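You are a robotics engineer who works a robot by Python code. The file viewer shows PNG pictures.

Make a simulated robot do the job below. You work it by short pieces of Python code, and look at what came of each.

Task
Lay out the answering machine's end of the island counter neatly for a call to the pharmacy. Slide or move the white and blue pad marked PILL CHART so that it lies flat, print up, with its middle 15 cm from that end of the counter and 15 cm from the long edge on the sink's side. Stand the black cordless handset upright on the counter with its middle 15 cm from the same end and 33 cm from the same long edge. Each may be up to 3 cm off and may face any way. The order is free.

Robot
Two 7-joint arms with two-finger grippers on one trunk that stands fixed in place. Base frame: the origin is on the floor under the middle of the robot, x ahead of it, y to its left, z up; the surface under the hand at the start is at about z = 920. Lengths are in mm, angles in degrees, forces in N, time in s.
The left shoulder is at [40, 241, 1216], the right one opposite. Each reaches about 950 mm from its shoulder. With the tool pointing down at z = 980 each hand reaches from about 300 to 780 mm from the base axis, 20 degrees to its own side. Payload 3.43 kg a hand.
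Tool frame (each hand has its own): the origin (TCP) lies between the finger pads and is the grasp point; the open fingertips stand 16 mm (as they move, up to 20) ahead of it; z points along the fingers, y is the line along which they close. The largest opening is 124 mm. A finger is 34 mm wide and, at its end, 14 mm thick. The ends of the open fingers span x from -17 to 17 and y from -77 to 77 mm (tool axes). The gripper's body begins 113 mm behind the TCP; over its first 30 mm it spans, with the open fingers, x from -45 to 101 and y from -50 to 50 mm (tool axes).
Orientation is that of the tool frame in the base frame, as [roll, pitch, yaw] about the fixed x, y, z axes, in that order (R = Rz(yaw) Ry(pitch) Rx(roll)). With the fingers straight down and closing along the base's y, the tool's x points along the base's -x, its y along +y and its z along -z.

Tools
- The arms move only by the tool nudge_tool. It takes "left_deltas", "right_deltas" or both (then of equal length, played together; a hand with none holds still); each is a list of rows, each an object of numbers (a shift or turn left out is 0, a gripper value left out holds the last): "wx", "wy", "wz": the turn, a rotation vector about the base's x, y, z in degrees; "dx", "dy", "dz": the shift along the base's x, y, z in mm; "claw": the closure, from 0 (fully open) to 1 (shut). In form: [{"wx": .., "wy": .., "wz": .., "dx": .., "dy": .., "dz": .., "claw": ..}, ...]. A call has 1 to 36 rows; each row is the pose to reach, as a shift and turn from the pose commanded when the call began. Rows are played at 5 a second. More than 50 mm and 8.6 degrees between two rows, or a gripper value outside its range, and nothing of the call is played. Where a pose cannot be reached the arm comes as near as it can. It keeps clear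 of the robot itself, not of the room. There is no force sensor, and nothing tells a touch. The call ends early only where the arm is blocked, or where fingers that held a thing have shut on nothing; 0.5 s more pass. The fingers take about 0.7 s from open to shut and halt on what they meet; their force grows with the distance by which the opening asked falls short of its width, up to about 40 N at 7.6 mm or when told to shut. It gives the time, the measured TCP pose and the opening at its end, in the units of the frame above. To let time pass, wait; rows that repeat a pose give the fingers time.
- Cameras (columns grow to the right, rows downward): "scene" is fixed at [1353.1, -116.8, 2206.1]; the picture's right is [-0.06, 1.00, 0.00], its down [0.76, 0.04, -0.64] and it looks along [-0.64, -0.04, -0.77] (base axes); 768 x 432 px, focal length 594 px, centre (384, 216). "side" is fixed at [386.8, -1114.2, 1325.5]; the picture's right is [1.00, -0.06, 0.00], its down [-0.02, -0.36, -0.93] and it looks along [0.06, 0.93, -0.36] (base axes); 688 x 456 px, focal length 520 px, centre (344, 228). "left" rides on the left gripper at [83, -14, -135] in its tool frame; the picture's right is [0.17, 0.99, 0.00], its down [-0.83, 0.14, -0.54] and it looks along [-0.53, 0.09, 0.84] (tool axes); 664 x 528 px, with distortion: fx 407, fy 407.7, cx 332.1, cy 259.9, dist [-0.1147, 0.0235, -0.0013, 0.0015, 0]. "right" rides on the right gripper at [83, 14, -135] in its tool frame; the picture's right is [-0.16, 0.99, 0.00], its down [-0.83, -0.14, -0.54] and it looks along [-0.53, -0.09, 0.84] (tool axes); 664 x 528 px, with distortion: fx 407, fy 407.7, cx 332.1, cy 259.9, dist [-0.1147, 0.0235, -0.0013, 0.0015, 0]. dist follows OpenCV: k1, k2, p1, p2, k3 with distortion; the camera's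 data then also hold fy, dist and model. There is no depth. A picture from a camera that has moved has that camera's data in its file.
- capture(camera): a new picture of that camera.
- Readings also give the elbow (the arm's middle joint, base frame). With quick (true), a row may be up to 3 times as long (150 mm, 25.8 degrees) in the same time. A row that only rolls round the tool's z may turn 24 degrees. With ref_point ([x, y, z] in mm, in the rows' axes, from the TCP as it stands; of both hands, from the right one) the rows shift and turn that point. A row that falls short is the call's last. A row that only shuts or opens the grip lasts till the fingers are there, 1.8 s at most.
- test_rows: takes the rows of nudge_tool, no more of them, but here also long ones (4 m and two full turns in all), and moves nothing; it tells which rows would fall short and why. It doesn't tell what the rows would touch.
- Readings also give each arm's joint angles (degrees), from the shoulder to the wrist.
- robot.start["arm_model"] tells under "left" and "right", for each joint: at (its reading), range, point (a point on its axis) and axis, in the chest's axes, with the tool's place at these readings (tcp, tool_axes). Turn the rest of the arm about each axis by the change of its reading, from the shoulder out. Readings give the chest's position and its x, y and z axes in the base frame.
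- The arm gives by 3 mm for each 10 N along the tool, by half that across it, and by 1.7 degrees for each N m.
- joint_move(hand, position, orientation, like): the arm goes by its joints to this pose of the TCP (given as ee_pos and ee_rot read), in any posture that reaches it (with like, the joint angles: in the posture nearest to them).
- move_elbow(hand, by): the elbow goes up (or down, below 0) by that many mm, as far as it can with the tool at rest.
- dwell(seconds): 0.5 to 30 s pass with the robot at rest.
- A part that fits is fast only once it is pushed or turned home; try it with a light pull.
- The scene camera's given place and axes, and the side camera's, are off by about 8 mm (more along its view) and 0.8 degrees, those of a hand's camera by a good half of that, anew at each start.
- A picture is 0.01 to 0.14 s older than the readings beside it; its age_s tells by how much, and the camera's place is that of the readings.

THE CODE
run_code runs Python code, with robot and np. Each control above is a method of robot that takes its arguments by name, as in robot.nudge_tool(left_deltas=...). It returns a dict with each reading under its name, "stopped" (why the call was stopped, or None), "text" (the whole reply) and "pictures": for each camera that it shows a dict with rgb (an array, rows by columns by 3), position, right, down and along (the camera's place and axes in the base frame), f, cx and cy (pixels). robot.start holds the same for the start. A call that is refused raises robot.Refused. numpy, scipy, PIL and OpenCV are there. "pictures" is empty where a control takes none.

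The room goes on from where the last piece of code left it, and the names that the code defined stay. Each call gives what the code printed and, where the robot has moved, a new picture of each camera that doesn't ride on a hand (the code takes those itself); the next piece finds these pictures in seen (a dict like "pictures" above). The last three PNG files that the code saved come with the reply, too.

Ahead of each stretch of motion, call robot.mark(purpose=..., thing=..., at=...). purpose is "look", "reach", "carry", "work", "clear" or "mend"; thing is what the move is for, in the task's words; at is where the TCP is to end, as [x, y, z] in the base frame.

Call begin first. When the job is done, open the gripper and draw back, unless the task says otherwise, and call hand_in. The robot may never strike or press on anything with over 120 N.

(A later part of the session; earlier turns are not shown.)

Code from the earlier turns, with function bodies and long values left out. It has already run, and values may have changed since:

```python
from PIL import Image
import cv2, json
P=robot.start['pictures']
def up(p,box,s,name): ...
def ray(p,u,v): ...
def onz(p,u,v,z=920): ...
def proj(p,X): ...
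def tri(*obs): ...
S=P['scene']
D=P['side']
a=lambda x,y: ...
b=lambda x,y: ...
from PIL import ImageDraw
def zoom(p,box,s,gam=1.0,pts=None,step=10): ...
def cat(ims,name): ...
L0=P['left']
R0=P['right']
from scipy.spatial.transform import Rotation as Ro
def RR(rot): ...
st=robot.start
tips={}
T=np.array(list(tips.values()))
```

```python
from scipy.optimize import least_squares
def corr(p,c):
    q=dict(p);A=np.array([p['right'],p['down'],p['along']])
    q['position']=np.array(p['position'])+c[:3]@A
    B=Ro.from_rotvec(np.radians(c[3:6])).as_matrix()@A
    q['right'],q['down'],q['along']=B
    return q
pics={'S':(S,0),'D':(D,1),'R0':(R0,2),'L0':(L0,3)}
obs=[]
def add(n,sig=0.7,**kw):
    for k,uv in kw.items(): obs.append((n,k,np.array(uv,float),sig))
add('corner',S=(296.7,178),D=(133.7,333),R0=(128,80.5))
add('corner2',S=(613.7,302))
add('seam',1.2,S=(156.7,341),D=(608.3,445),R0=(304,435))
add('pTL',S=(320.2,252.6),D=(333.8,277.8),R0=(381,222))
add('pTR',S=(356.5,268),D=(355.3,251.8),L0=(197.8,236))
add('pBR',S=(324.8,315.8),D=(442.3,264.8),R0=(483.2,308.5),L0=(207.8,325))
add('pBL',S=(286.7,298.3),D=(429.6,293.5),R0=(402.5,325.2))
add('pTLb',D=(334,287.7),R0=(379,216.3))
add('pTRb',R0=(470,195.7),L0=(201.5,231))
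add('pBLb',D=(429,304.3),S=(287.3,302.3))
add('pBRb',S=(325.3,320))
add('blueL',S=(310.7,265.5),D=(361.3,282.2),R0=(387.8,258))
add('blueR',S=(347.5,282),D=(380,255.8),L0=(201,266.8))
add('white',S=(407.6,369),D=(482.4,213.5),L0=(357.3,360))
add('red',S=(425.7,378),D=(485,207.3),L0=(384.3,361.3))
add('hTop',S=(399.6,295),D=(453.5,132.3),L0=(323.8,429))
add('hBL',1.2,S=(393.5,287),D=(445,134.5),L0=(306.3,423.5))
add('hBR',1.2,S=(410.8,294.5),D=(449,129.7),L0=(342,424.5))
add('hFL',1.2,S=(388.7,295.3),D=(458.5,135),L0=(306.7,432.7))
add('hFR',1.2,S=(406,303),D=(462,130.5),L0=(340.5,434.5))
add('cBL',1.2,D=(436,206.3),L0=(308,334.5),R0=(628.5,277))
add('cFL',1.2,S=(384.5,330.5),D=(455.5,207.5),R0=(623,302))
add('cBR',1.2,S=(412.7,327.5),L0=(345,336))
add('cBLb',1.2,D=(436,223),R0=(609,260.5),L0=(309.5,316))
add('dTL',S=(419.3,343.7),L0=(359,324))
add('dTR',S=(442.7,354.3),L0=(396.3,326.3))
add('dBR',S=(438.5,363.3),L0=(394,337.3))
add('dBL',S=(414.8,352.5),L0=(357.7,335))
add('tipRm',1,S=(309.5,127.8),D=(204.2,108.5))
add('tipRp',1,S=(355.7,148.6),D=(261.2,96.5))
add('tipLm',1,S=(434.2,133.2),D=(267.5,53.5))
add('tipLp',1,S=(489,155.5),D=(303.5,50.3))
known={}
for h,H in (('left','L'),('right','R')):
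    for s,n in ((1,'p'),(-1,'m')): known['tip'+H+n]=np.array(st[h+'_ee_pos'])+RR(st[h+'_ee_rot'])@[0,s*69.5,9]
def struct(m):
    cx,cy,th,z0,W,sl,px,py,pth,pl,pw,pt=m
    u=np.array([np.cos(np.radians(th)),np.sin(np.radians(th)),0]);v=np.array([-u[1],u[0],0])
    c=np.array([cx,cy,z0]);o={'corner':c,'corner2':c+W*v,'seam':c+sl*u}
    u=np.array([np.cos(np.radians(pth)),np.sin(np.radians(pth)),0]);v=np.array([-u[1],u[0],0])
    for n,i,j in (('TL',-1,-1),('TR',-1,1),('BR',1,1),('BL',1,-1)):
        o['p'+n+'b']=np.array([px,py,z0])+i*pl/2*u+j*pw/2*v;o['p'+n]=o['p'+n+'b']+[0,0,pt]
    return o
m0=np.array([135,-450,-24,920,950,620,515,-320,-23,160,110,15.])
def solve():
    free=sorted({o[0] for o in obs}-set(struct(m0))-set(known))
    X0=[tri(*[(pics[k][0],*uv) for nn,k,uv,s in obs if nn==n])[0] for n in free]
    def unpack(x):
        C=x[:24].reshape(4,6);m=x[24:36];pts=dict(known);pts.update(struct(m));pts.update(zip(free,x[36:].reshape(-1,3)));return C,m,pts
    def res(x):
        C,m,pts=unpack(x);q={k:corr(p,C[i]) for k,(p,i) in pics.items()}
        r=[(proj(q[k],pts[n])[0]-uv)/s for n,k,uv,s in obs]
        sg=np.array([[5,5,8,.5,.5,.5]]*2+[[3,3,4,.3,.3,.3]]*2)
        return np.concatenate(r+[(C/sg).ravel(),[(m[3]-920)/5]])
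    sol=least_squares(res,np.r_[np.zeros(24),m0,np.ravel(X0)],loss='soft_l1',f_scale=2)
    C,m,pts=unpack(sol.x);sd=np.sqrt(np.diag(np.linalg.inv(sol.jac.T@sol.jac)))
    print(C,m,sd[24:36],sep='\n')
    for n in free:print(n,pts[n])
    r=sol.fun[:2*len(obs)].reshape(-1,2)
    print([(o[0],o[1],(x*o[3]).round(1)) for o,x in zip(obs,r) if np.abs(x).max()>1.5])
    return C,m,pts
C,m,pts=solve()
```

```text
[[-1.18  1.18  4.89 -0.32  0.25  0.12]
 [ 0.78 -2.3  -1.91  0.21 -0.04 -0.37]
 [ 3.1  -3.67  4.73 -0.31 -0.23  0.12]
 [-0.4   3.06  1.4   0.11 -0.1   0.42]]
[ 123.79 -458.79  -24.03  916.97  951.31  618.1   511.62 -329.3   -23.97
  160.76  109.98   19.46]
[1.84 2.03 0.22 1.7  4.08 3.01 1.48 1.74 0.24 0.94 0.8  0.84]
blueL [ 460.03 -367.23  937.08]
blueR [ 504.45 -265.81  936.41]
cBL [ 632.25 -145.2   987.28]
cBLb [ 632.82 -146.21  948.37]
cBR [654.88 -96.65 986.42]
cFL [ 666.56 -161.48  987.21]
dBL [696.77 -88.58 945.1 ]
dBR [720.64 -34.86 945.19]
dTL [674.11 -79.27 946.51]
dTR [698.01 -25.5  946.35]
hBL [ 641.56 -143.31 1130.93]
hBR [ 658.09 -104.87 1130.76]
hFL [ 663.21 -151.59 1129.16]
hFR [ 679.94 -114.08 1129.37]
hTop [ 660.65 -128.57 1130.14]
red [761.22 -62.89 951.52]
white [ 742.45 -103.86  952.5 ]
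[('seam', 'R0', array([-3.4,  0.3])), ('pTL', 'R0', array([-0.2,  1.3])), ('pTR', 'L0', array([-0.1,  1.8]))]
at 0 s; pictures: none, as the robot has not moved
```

```python
def frame(m):
    th=np.radians(m[2]);u=np.array([np.cos(th),np.sin(th),0]);v=np.array([-u[1],u[0],0]);return np.array([m[0],m[1],m[3]]),u,v
c0,U,V=frame(m)
padT=c0+150*U+150*V;hsT=c0+150*U+330*V
print(padT,hsT)
cur=robot.start
def row(d,w=(0,0,0),claw=None):
    r=dict(zip(['dx','dy','dz','wx','wy','wz'],map(float,np.r_[d,w])))
    if claw is not None:r['claw']=float(claw)
    return r
def turn(rot): return np.degrees(Ro.from_matrix(RR(rot)@RR(cur['right_ee_rot']).T).as_rotvec())
from math import comb
def bez(ctrl,n,w=(0,0,0),claw=None,wend=1.0):
    ctrl=np.array([[0,0,0]]+[list(c) for c in ctrl],float);k=len(ctrl)-1
    t=np.linspace(0,1,400);B=sum(comb(k,i)*(t**i*(1-t)**(k-i))[:,None]*ctrl[i] for i in range(k+1))
    s=np.r_[0,np.cumsum(np.linalg.norm(np.diff(B,axis=0),axis=1))];s/=s[-1]
    rows=[]
    for i in range(1,n+1):
        e=(1-np.cos(np.pi*i/n))/2
        rows.append(row([np.interp(e,s,B[:,j]) for j in range(3)],np.array(w)*min(1,e/wend),None if claw is None else claw(e)))
    return rows
def go(rows):
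    global cur
    cur=robot.nudge_tool(right_deltas=rows)
    print({k:v for k,v in cur.items() if k.startswith('right') or k in('stopped','time')},list(cur['pictures']))
    return cur
p0=np.array(cur['right_ee_pos']);w=turn([180,0,156])
way=[[511.6,-329.3,990],[511.6,-329.3,939],[padT[0],padT[1],955],[padT[0],padT[1],939],[400,-330,1150],[660.7,-129,1180],[660.7,-129,1095],[660.7,-129,1170],[hsT[0],hsT[1],1100],[hsT[0],hsT[1],1065],[hsT[0],hsT[1],1180]]
print(robot.test_rows(right_deltas=[row(np.array(x)-p0,w) for x in way])['text'])
```

```text
[ 321.88 -382.88  916.97] [ 395.19 -218.48  916.97]
right hand would fall short: row 6, 7, 8, 9 (row 6: joint 1, 2 at its end (1 is at the shoulder); short by 105.0 mm and 0.0 degrees; another posture of the arm reaches the last pose)
at 0 s; pictures: scene, side
```

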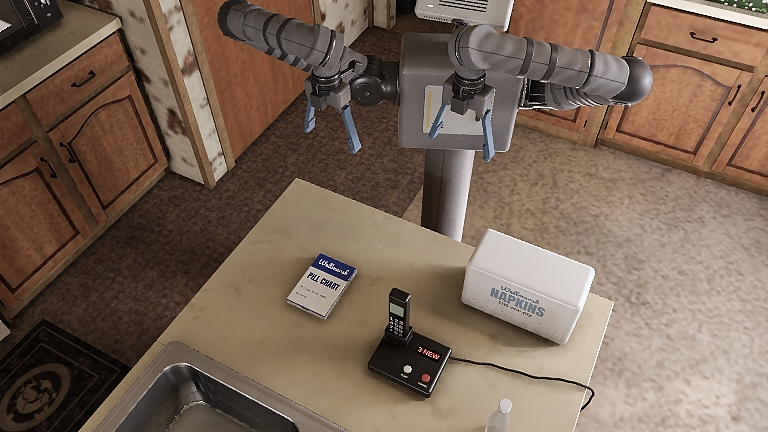

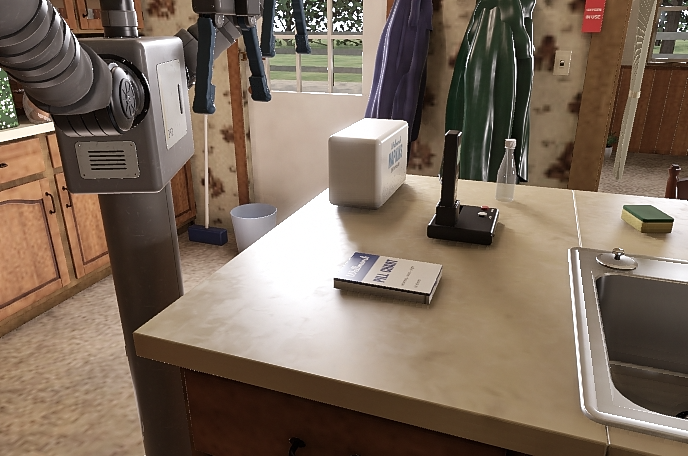

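```python
def tiltR(deg,yaw=156):
    return Ro.from_rotvec(-np.radians(deg)*V).as_matrix()@RR([180,0,yaw])
def turnR(Rm,h): return np.degrees(Ro.from_matrix(Rm@RR(cur[h+'_ee_rot']).T).as_rotvec())
print(tiltR(30)[:,2])
for tl in (15,25,35,45):
    Rm=tiltR(tl);z=Rm[:,2]
    g=np.array([660.7,-129,1095]);e=np.array([hsT[0],hsT[1],1066])
    wy=[g-90*z,g,g+[0,0,70],e+[0,0,40],e,e-100*z]
    pl=np.array(cur['left_ee_pos'])
    print(tl,'L',robot.test_rows(left_deltas=[row(x-pl,turnR(Rm,'left')) for x in wy])['text'])
    print(tl,'R',robot.test_rows(right_deltas=[row(np.array(x)-p0,w) for x in way[:4]]+[row(x-p0,turnR(Rm,'right')) for x in wy])['text'])
```

```text
[ 0.46 -0.2  -0.87]
15 L left hand would fall short: row 1, 2, 3, 4 (row 1: joint 7 at its end (1 is at the shoulder); short by 89.0 mm and 4.0 degrees; another posture of the arm reaches the last pose)
15 R right hand would fall short: row 5, 6, 7, 8 (row 5: joint 1, 2 at its end (1 is at the shoulder); short by 89.0 mm and 3.0 degrees; another posture of the arm reaches the last pose)
25 L every row is in reach
25 R right hand would fall short: row 5, 6, 7, 8 (row 5: joint 1, 2 at its end (1 is at the shoulder); short by 79.0 mm and 5.0 degrees; another posture of the arm reaches the last pose)
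35 L every row is in reach
35 R right hand would fall short: row 5, 6, 7, 8, 9, 10 (row 5: joint 1, 2 at its end (1 is at the shoulder); short by 76.0 mm and 6.0 degrees; no clear posture reaches the last pose from here; it does with the tool turned by [-11.0, 5.0, -9.0] degrees about the base axes)
45 L every row is in reach
45 R right hand would fall short: row 5, 6, 7, 8, 9, 10 (row 5: joint 1, 2 at its end (1 is at the shoulder); short by 80.0 mm and 8.0 degrees; no clear posture reaches the last pose from here; it does with the tool turned by [-19.0, 9.0, -21.0] degrees about the base axes)
at 0 s; pictures: scene, side
```

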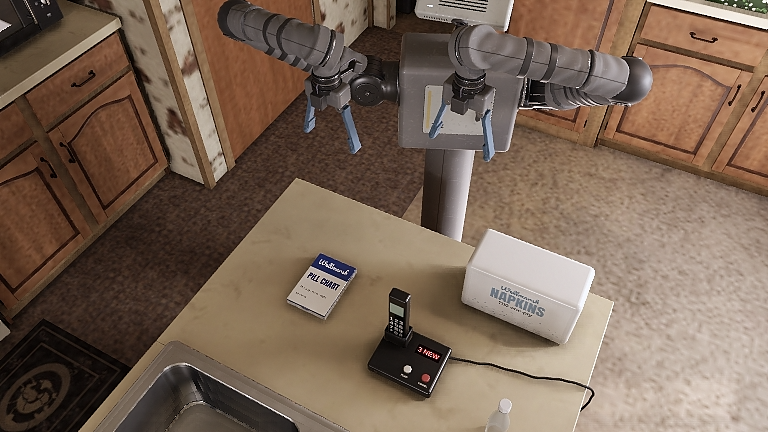

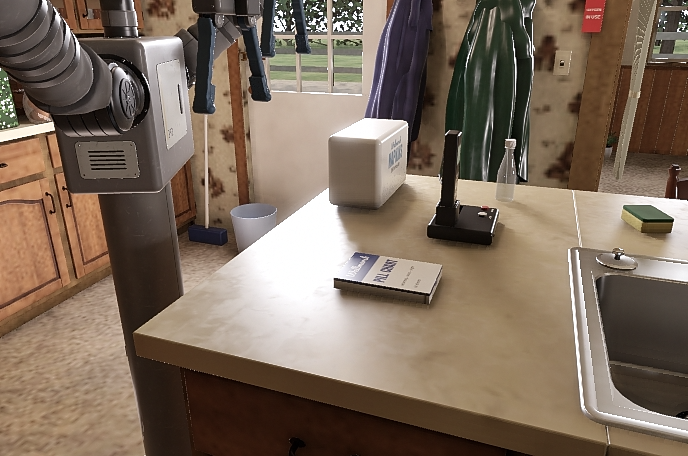

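```python
def go(rows,h='right'):
    global cur
    cur=robot.nudge_tool(**{h+'_deltas':rows})
    print({k:v for k,v in cur.items() if k.startswith(h) or k in('stopped','time')},list(cur['pictures']))
    return cur
robot.mark(purpose='reach',thing='white and blue pad marked PILL CHART',at=[511.6,-329.3,941])
d=np.array([511.6,-329.3,985])-p0
go(bez([[d[0]*.9,d[1]*.9,d[2]*.35],d],14,w))
R1=robot.capture(camera='right')['pictures']['right']
S1=robot.capture(camera='scene')['pictures']['scene'];D1=robot.capture(camera='side')['pictures']['side']
r1=cur
def tipsof(r,h):
    return np.array([np.array(r[h+'_ee_pos'])+RR(r[h+'_ee_rot'])@[0,s*69.5,9] for s in(-1,1)])
PP=np.array([pts[k] for k in ['pTL','pTR','pBR','pBL','pTLb','pTRb','blueL','blueR']])
print(proj(corr(R1,C[2]),PP),proj(corr(D1,C[1]),tipsof(cur,'right')),proj(corr(S1,C[0]),tipsof(cur,'right')))
zoom(R1,(0,0,664,528),2,1,proj(corr(R1,C[2]),PP),50).save('a.png')
cat([zoom(S1,(275,230,370,330),7,1,proj(corr(S1,C[0]),tipsof(cur,'right'))),zoom(D1,(325,210,450,315),7,1,proj(corr(D1,C[1]),tipsof(cur,'right')))],'b.png')
```

```text
{'stopped': None, 'time': 3.5, 'right_ee_pos': [511.2, -330.1, 984.9], 'right_ee_rot': [-180.0, 0.0, 155.9], 'right_width': 123.9, 'right_joint angles': [-51.3, 131.3, 38.4, 104.2, -91.3, 77.6, -138.1], 'right_elbow': [258.3, -502.1, 1356.5], "right joints allow a turn about the tool's z of": [310.0, -30.0]} []
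[[159.47  55.1 ]
 [430.69   1.68]
 [443.09 320.26]
 [258.95 343.59]
 [175.25  50.7 ]
 [420.96   2.53]
 [194.49 167.09]
 [437.37 124.22]] [[377.43 267.2 ]
 [400.38 235.09]] [[297.44 263.6 ]
 [344.9  284.77]]
at 4 s; pictures: scene, side, a.png, b.png
```

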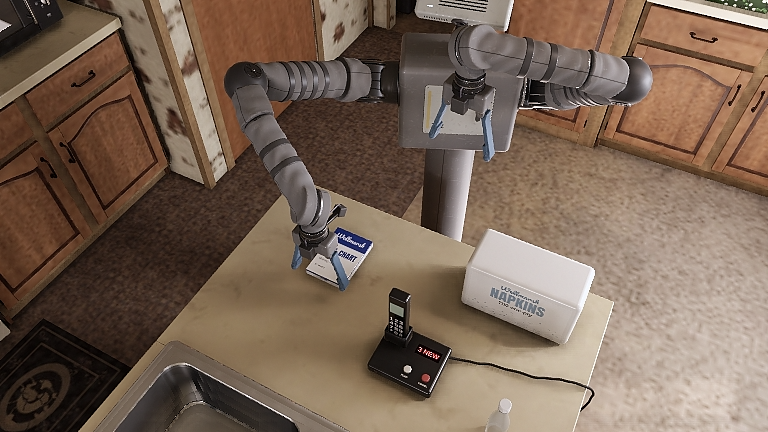

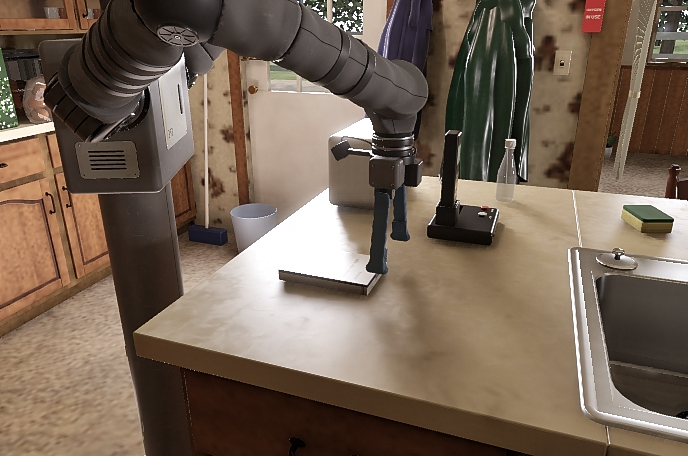

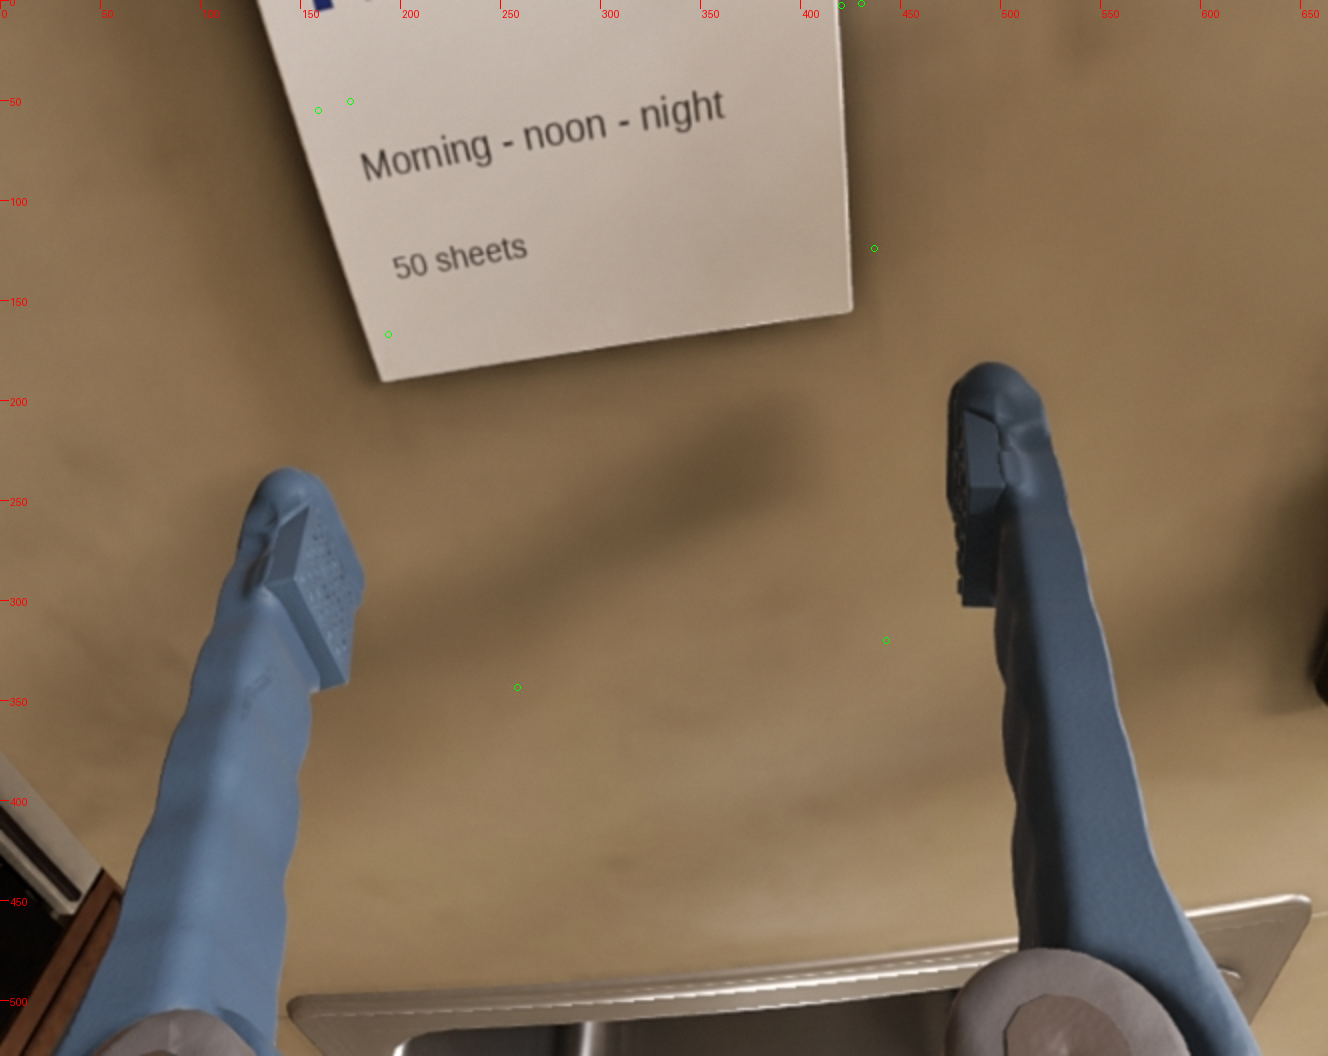

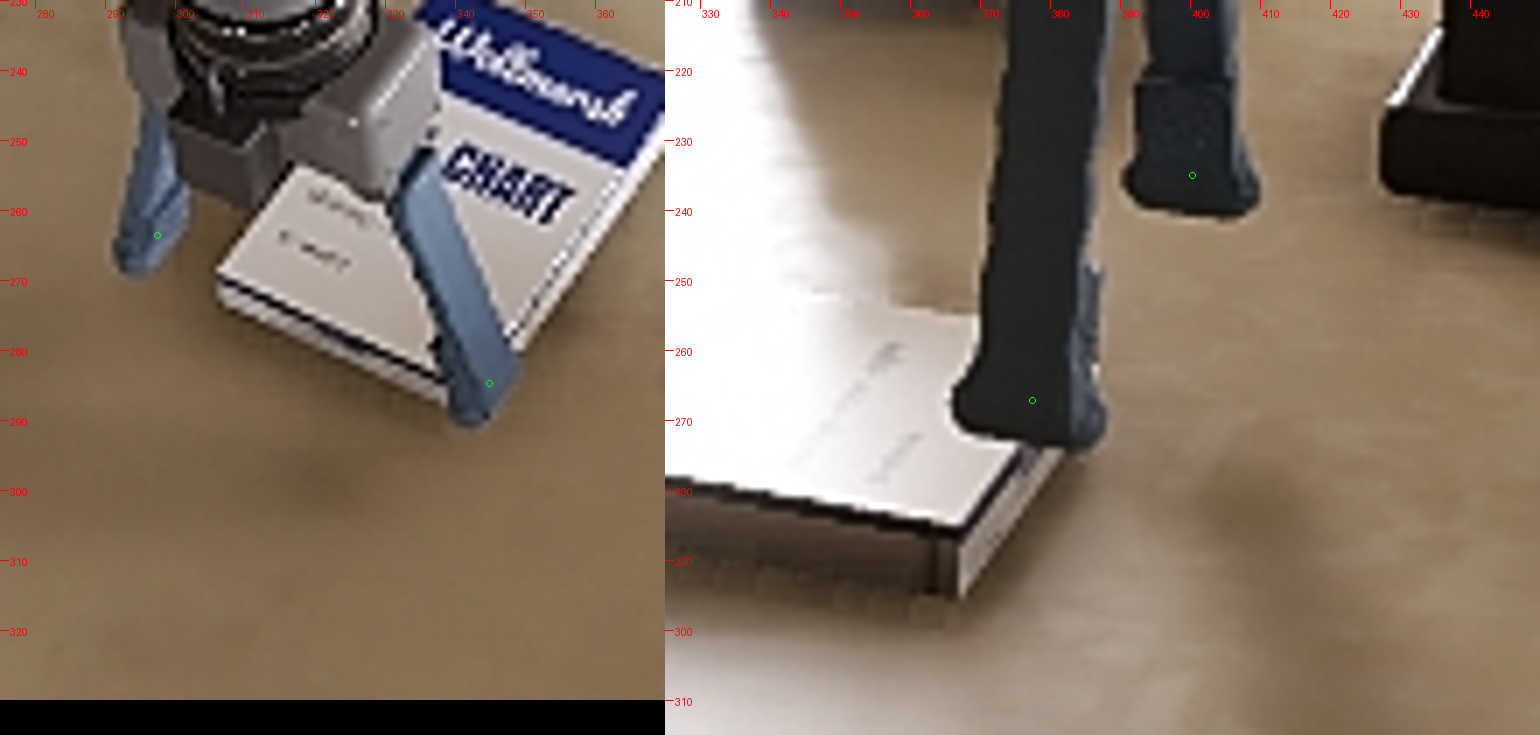

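```python
R2=robot.capture(camera='right')['pictures']['right']
S2=robot.capture(camera='scene')['pictures']['scene'];D2=robot.capture(camera='side')['pictures']['side']
print(np.abs(cv2.blur(R2['rgb'].astype(float),(5,5))-cv2.blur(R1['rgb'].astype(float),(5,5))).max())
q=corr(R1,C[2])
for z in (934,936.5,940):
    A=onz(q,191.3,191,z);B=onz(q,426.5,155.5,z);e=(B-A)/np.linalg.norm(B-A);n=np.array([e[1],-e[0],0])
    print(z,A,B,np.linalg.norm(B-A),np.degrees(np.arctan2(n[1],n[0])),(A+B)/2-80*n)
print(tri((q,191.3,191),(corr(S,C[0]),305.7,268.7),(corr(D,C[1]),367,284.7)))
dif=np.abs(S2['rgb'].astype(int)-S['rgb']).clip(0,85).astype(np.uint8)*3
Image.fromarray(dif).resize((1536,864)).save('a.png')
cat([zoom(S2,(285,215,385,300),8),zoom(D2,(270,235,395,305),8,1.6)],'b.png')
zoom(R2,(0,0,664,528),2,1,None,50).save('c.png')
```

```text
11.360000000000014
934 [ 468.3  -378.35  934.  ] [ 515.39 -276.21  934.  ] 112.47017225065298 -24.752696234838183 [ 419.19 -293.78  934.  ]
936.5 [ 467.95 -376.99  936.5 ] [ 514.39 -276.27  936.5 ] 110.9153459972492 -24.752696234838186 [ 418.52 -293.13  936.5 ]
940 [ 467.45 -375.09  940.  ] [ 512.98 -276.35  940.  ] 108.73858924248385 -24.75269623483817 [ 417.57 -292.22  940.  ]
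(array([ 468.8, -377.6,  936.6]), [1.0, 1.3, 0.9])
at 4 s; pictures: a.png, b.png, c.png
```

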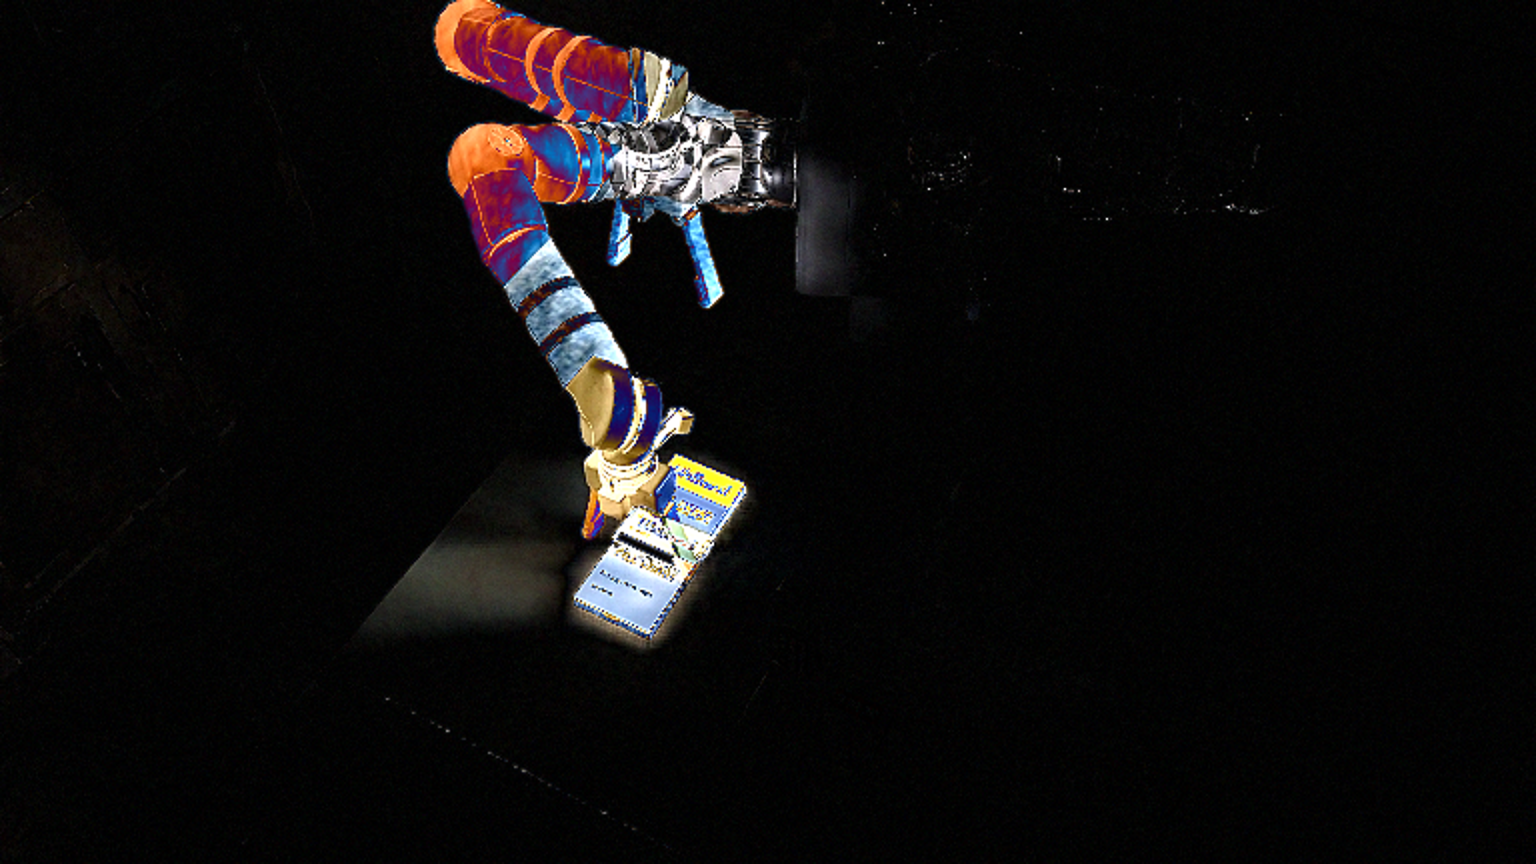

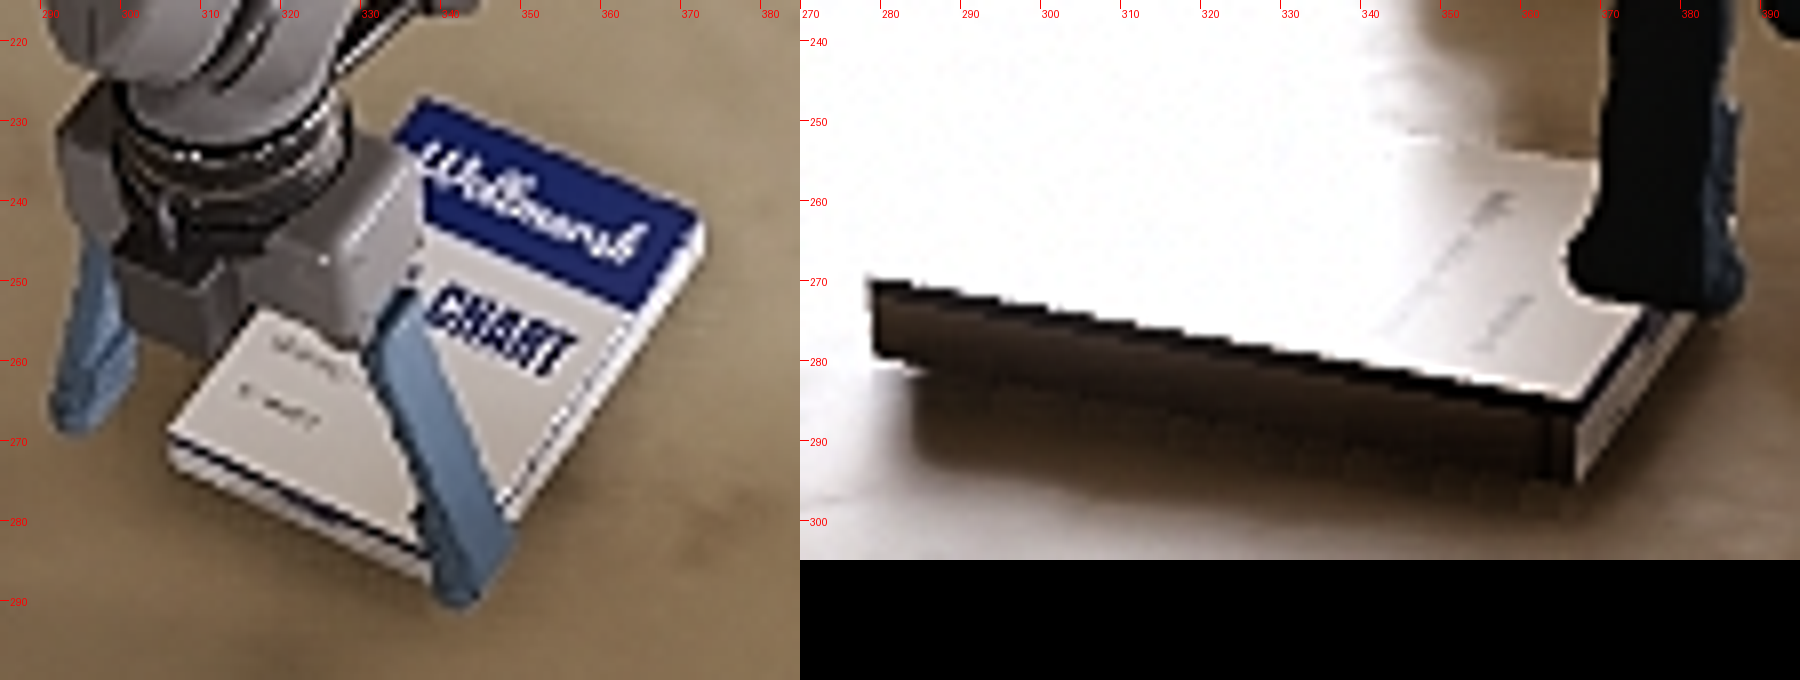

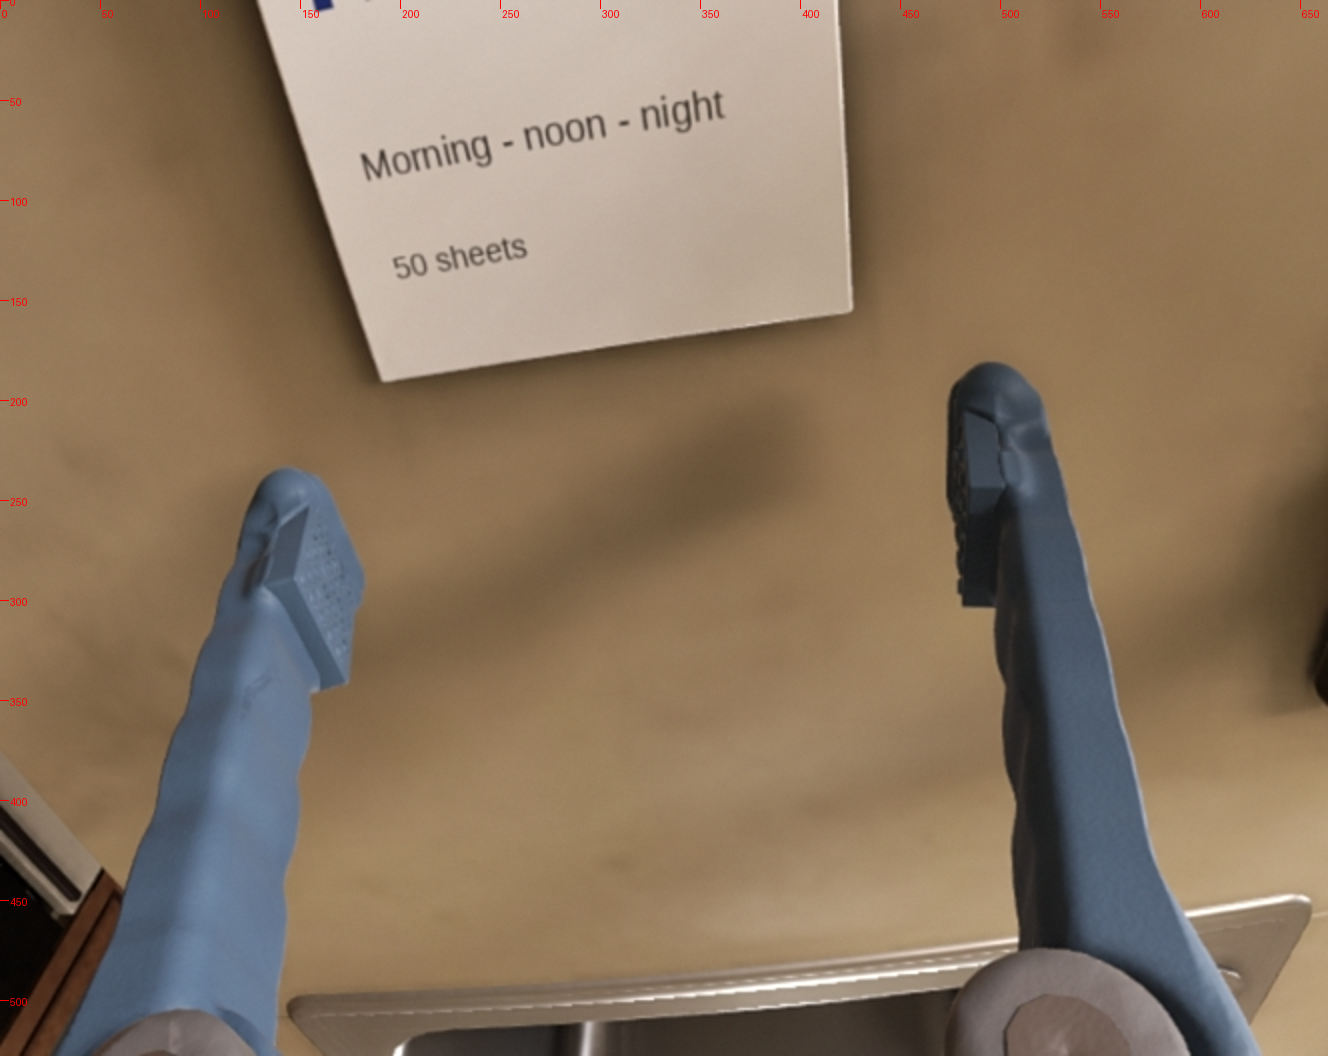

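```python
pics['R1']=(R1,2)
add('nBL',S=(305.7,268.7),D=(367,284.7),R1=(191.3,191))
add('nTL',S=(337.7,226.7),D=(278.3,269.8))
add('tR1m',1,S=(297,263.8),D=(377,268.5));add('tR1p',1,S=(344.5,285.3),D=(400.2,236.3))
known['tR1m'],known['tR1p']=tipsof(r1,'right')
C,m,pts=solve()
c0,U,V=frame(m)
q=corr(R1,C[2]);Rm=RR(r1['right_ee_rot']);t=np.array(r1['right_ee_pos'])
for l,r in [((174,341),(481.3,303)),((147,290),(484.7,243)),((154,252.5),(481.3,204))]:
    o,d1=ray(q,*l);o,d2=ray(q,*r);o=Rm.T@(o-t);d1=Rm.T@d1;d2=Rm.T@d2
    s=np.linalg.lstsq(np.c_[-d1,d2],[0,124,0],rcond=None)[0]
    print(o+s[0]*d1,o+s[1]*d2)
z=m[3]+m[11]
A=onz(q,191.3,191,z);B=onz(q,426.5,155.5,z);A2=onz(q,128.5,0,z);B2=onz(q,419,0,z)
for e in (A-A2,B-B2):print(np.degrees(np.arctan2(e[1],e[0])))
TR=onz(corr(S,C[0]),372.6,241,z)
print(A,B,pts['nTL'],TR,(A+B+pts['nTL']+TR)/4)
e=(B-A)/np.linalg.norm(B-A);n=np.array([e[1],-e[0],0]);print(np.linalg.norm(B-A),np.degrees(np.arctan2(n[1],n[0])),(A+B)/2-80*n)
```

```text
[[-0.83  1.24  7.26 -0.34  0.25  0.17]
 [ 0.53 -3.3   0.53  0.2  -0.07 -0.27]
 [ 3.61 -2.4   4.88 -0.39 -0.29  0.17]
 [-0.34  3.38  1.37  0.14 -0.12  0.43]]
[ 125.16 -458.29  -23.94  918.19  949.45  616.3   511.84 -328.47  -23.91
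  160.26  109.76   19.54]
[1.45 1.58 0.19 1.18 3.14 2.2  0.95 1.24 0.23 0.77 0.72 0.83]
blueL [ 460.4  -366.4   938.38]
blueR [ 504.61 -265.1   937.7 ]
cBL [ 632.07 -144.72  988.55]
cBLb [ 632.66 -145.7   949.7 ]
cBR [654.55 -96.21 987.83]
cFL [ 666.25 -160.94  988.52]
dBL [696.34 -88.12 946.65]
dBR [720.12 -34.52 946.77]
dTL [673.72 -78.84 948.05]
dTR [697.53 -25.19 947.93]
hBL [ 641.22 -142.81 1131.94]
hBR [ 657.7  -104.45 1131.79]
hFL [ 662.83 -151.05 1130.2 ]
hFR [ 679.51 -113.62 1130.42]
hTop [ 660.26 -128.09 1131.18]
nBL [ 469.04 -376.32  938.19]
nTL [ 324.3  -310.24  937.68]
red [760.71 -62.48 953.1 ]
white [ 742.01 -103.36  954.05]
[('seam', 'R0', array([-3.4,  0.4])), ('pTL', 'R0', array([-0.2,  1.2])), ('pTR', 'L0', array([-0.1,  1.9]))]
[-22.33 -65.06  -9.66] [-22.43  58.94  -9.75]
[  4.67 -65.07 -10.43] [  4.73  58.93 -10.39]
[ 13.83 -62.87   1.21] [13.88 61.13  1.23]
-24.58129538210967
-24.780023914495683
[ 469.06 -376.53  937.74] [ 515.18 -276.19  937.74] [ 324.3  -310.24  937.68] [ 368.58 -210.78  937.74] [ 419.28 -293.44  937.72]
110.4263573913755 -24.68438540052935 [ 419.43 -292.95  937.74]
at 4 s; pictures: none, as the robot has not moved
```

```python
g=np.array([419.9,-292.0,939.5])
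robot.mark(purpose='reach',thing='white and blue pad marked PILL CHART',at=g.tolist())
d=g-np.array(cur['right_ee_pos'])
go(bez([[d[0]*.9,d[1]*.9,0],[d[0],d[1],-2],d],10,turn([180,0,155.4])))
def look(h):
    return [robot.capture(camera=c)['pictures'][c] for c in (h,'scene','side')]
R3,S3,D3=look('right')
zoom(R3,(0,0,664,528),2,1,None,50).save('a.png')
cat([zoom(S3,(285,205,385,300),8),zoom(D3,(270,225,395,305),8,1.)],'b.png')
```

```text
{'stopped': None, 'time': 6.2, 'right_ee_pos': [420.6, -292.4, 939.5], 'right_ee_rot': [-179.9, 0.0, 155.9], 'right_width': 123.9, 'right_joint angles': [-50.6, 127.2, 35.4, 123.9, -101.0, 71.1, -117.9], 'right_elbow': [240.2, -522.9, 1345.7], "right joints allow a turn about the tool's z of": [290.0, -50.0]} []
at 6 s; pictures: scene, side, a.png, b.png
```

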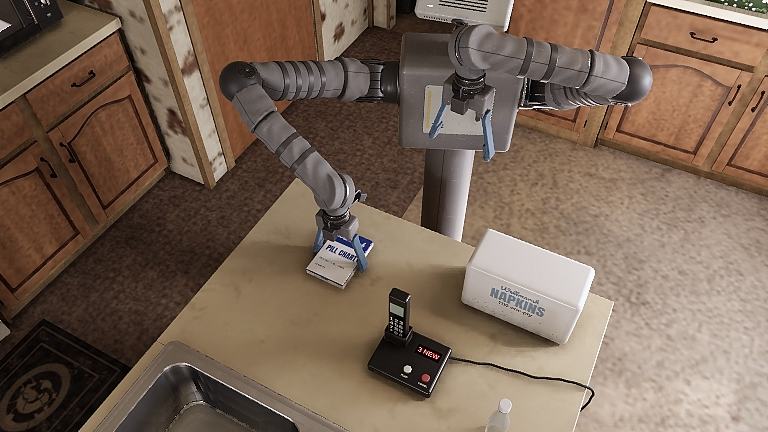

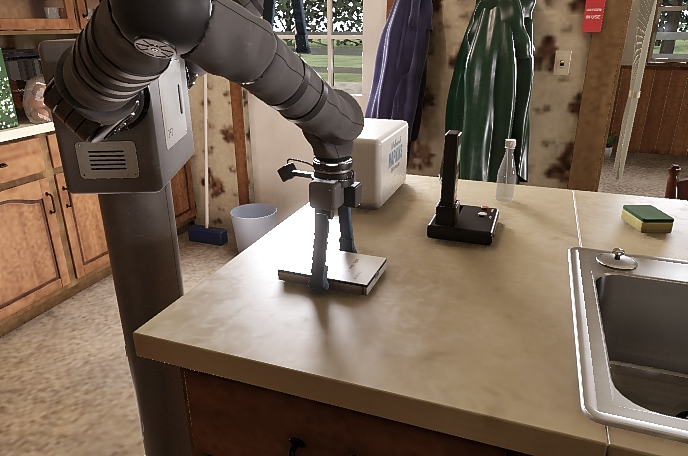

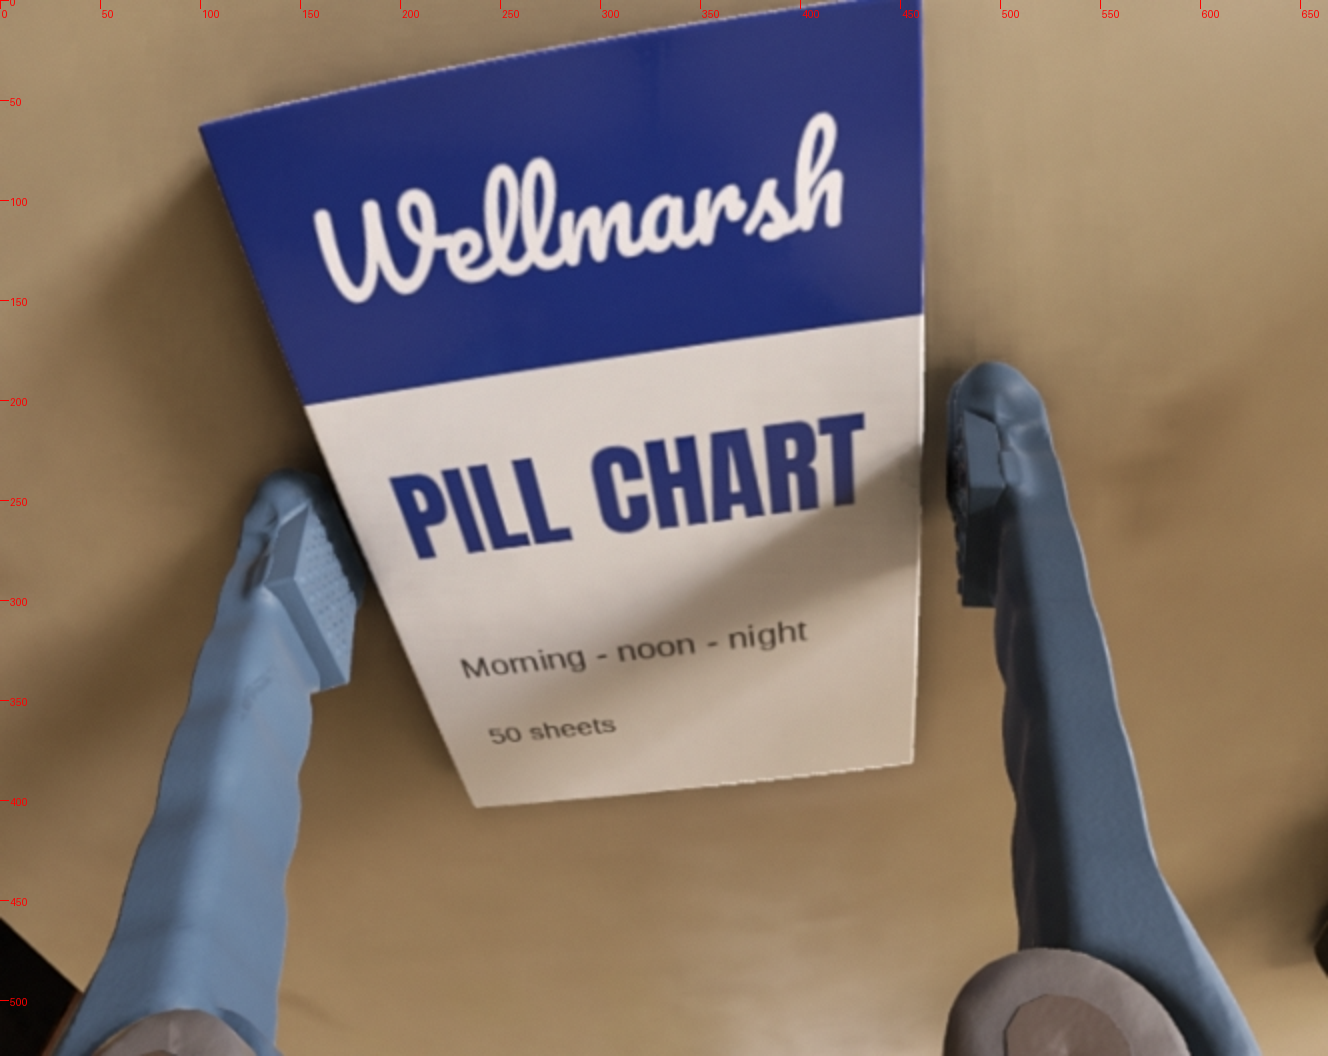

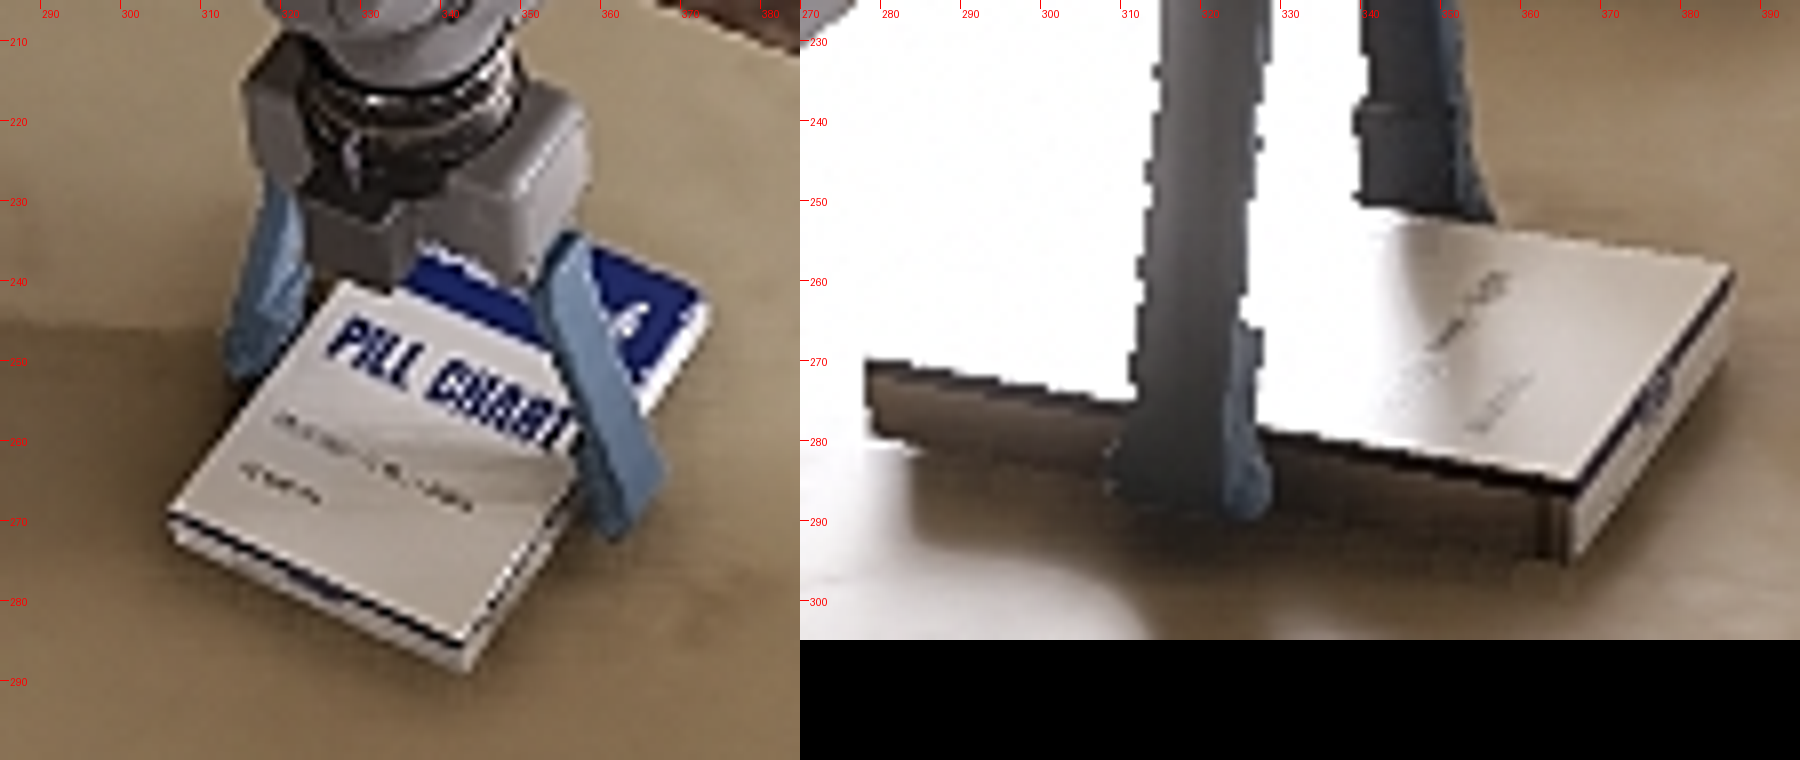

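```python
padT=c0+150*U+150*V;hsT=c0+150*U+330*V;print(padT,hsT)
go([row([0,0,-1.5],claw=.07),row([0,0,-1.5],claw=.22),row([0,0,-1.5],claw=.22)])
if 104<cur['right_width']<116:
    e=np.array([padT[0],padT[1],cur['right_ee_pos'][2]])
    robot.mark(purpose='carry',thing='white and blue pad marked PILL CHART',at=e.tolist())
    d=e-np.array(cur['right_ee_pos'])
    go(bez([[0,0,35],[d[0],d[1],35],d],12))
R4,S4,D4=look('right')
zoom(R4,(0,0,664,528),2,1,None,50).save('a.png')
cat([zoom(S4,(255,165,365,270),7),zoom(D4,(200,240,335,330),7,1.)],'b.png')
```

```text
[ 323.12 -382.06  918.19] [ 396.16 -217.55  918.19]
{'stopped': None, 'time': 7.4, 'right_ee_pos': [420.9, -292.4, 938.5], 'right_ee_rot': [-179.9, 0.0, 155.9], 'right_width': 105.9, 'right_joint angles': [-50.8, 127.3, 35.3, 123.9, -101.2, 70.8, -117.6], 'right_elbow': [239.0, -521.2, 1344.7], "right joints allow a turn about the tool's z of": [290.0, -50.0]} []
{'stopped': None, 'time': 10.3, 'right_ee_pos': [321.6, -382.3, 938.4], 'right_ee_rot': [-180.0, 0.0, 155.9], 'right_width': 104.2, 'right_joint angles': [-14.9, 95.5, 5.6, 137.1, -122.1, 95.4, -136.4], 'right_elbow': [78.6, -606.6, 1244.7], "right joints allow a turn about the tool's z of": [310.0, -40.0]} []
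at 10 s; pictures: scene, side, a.png, b.png
```

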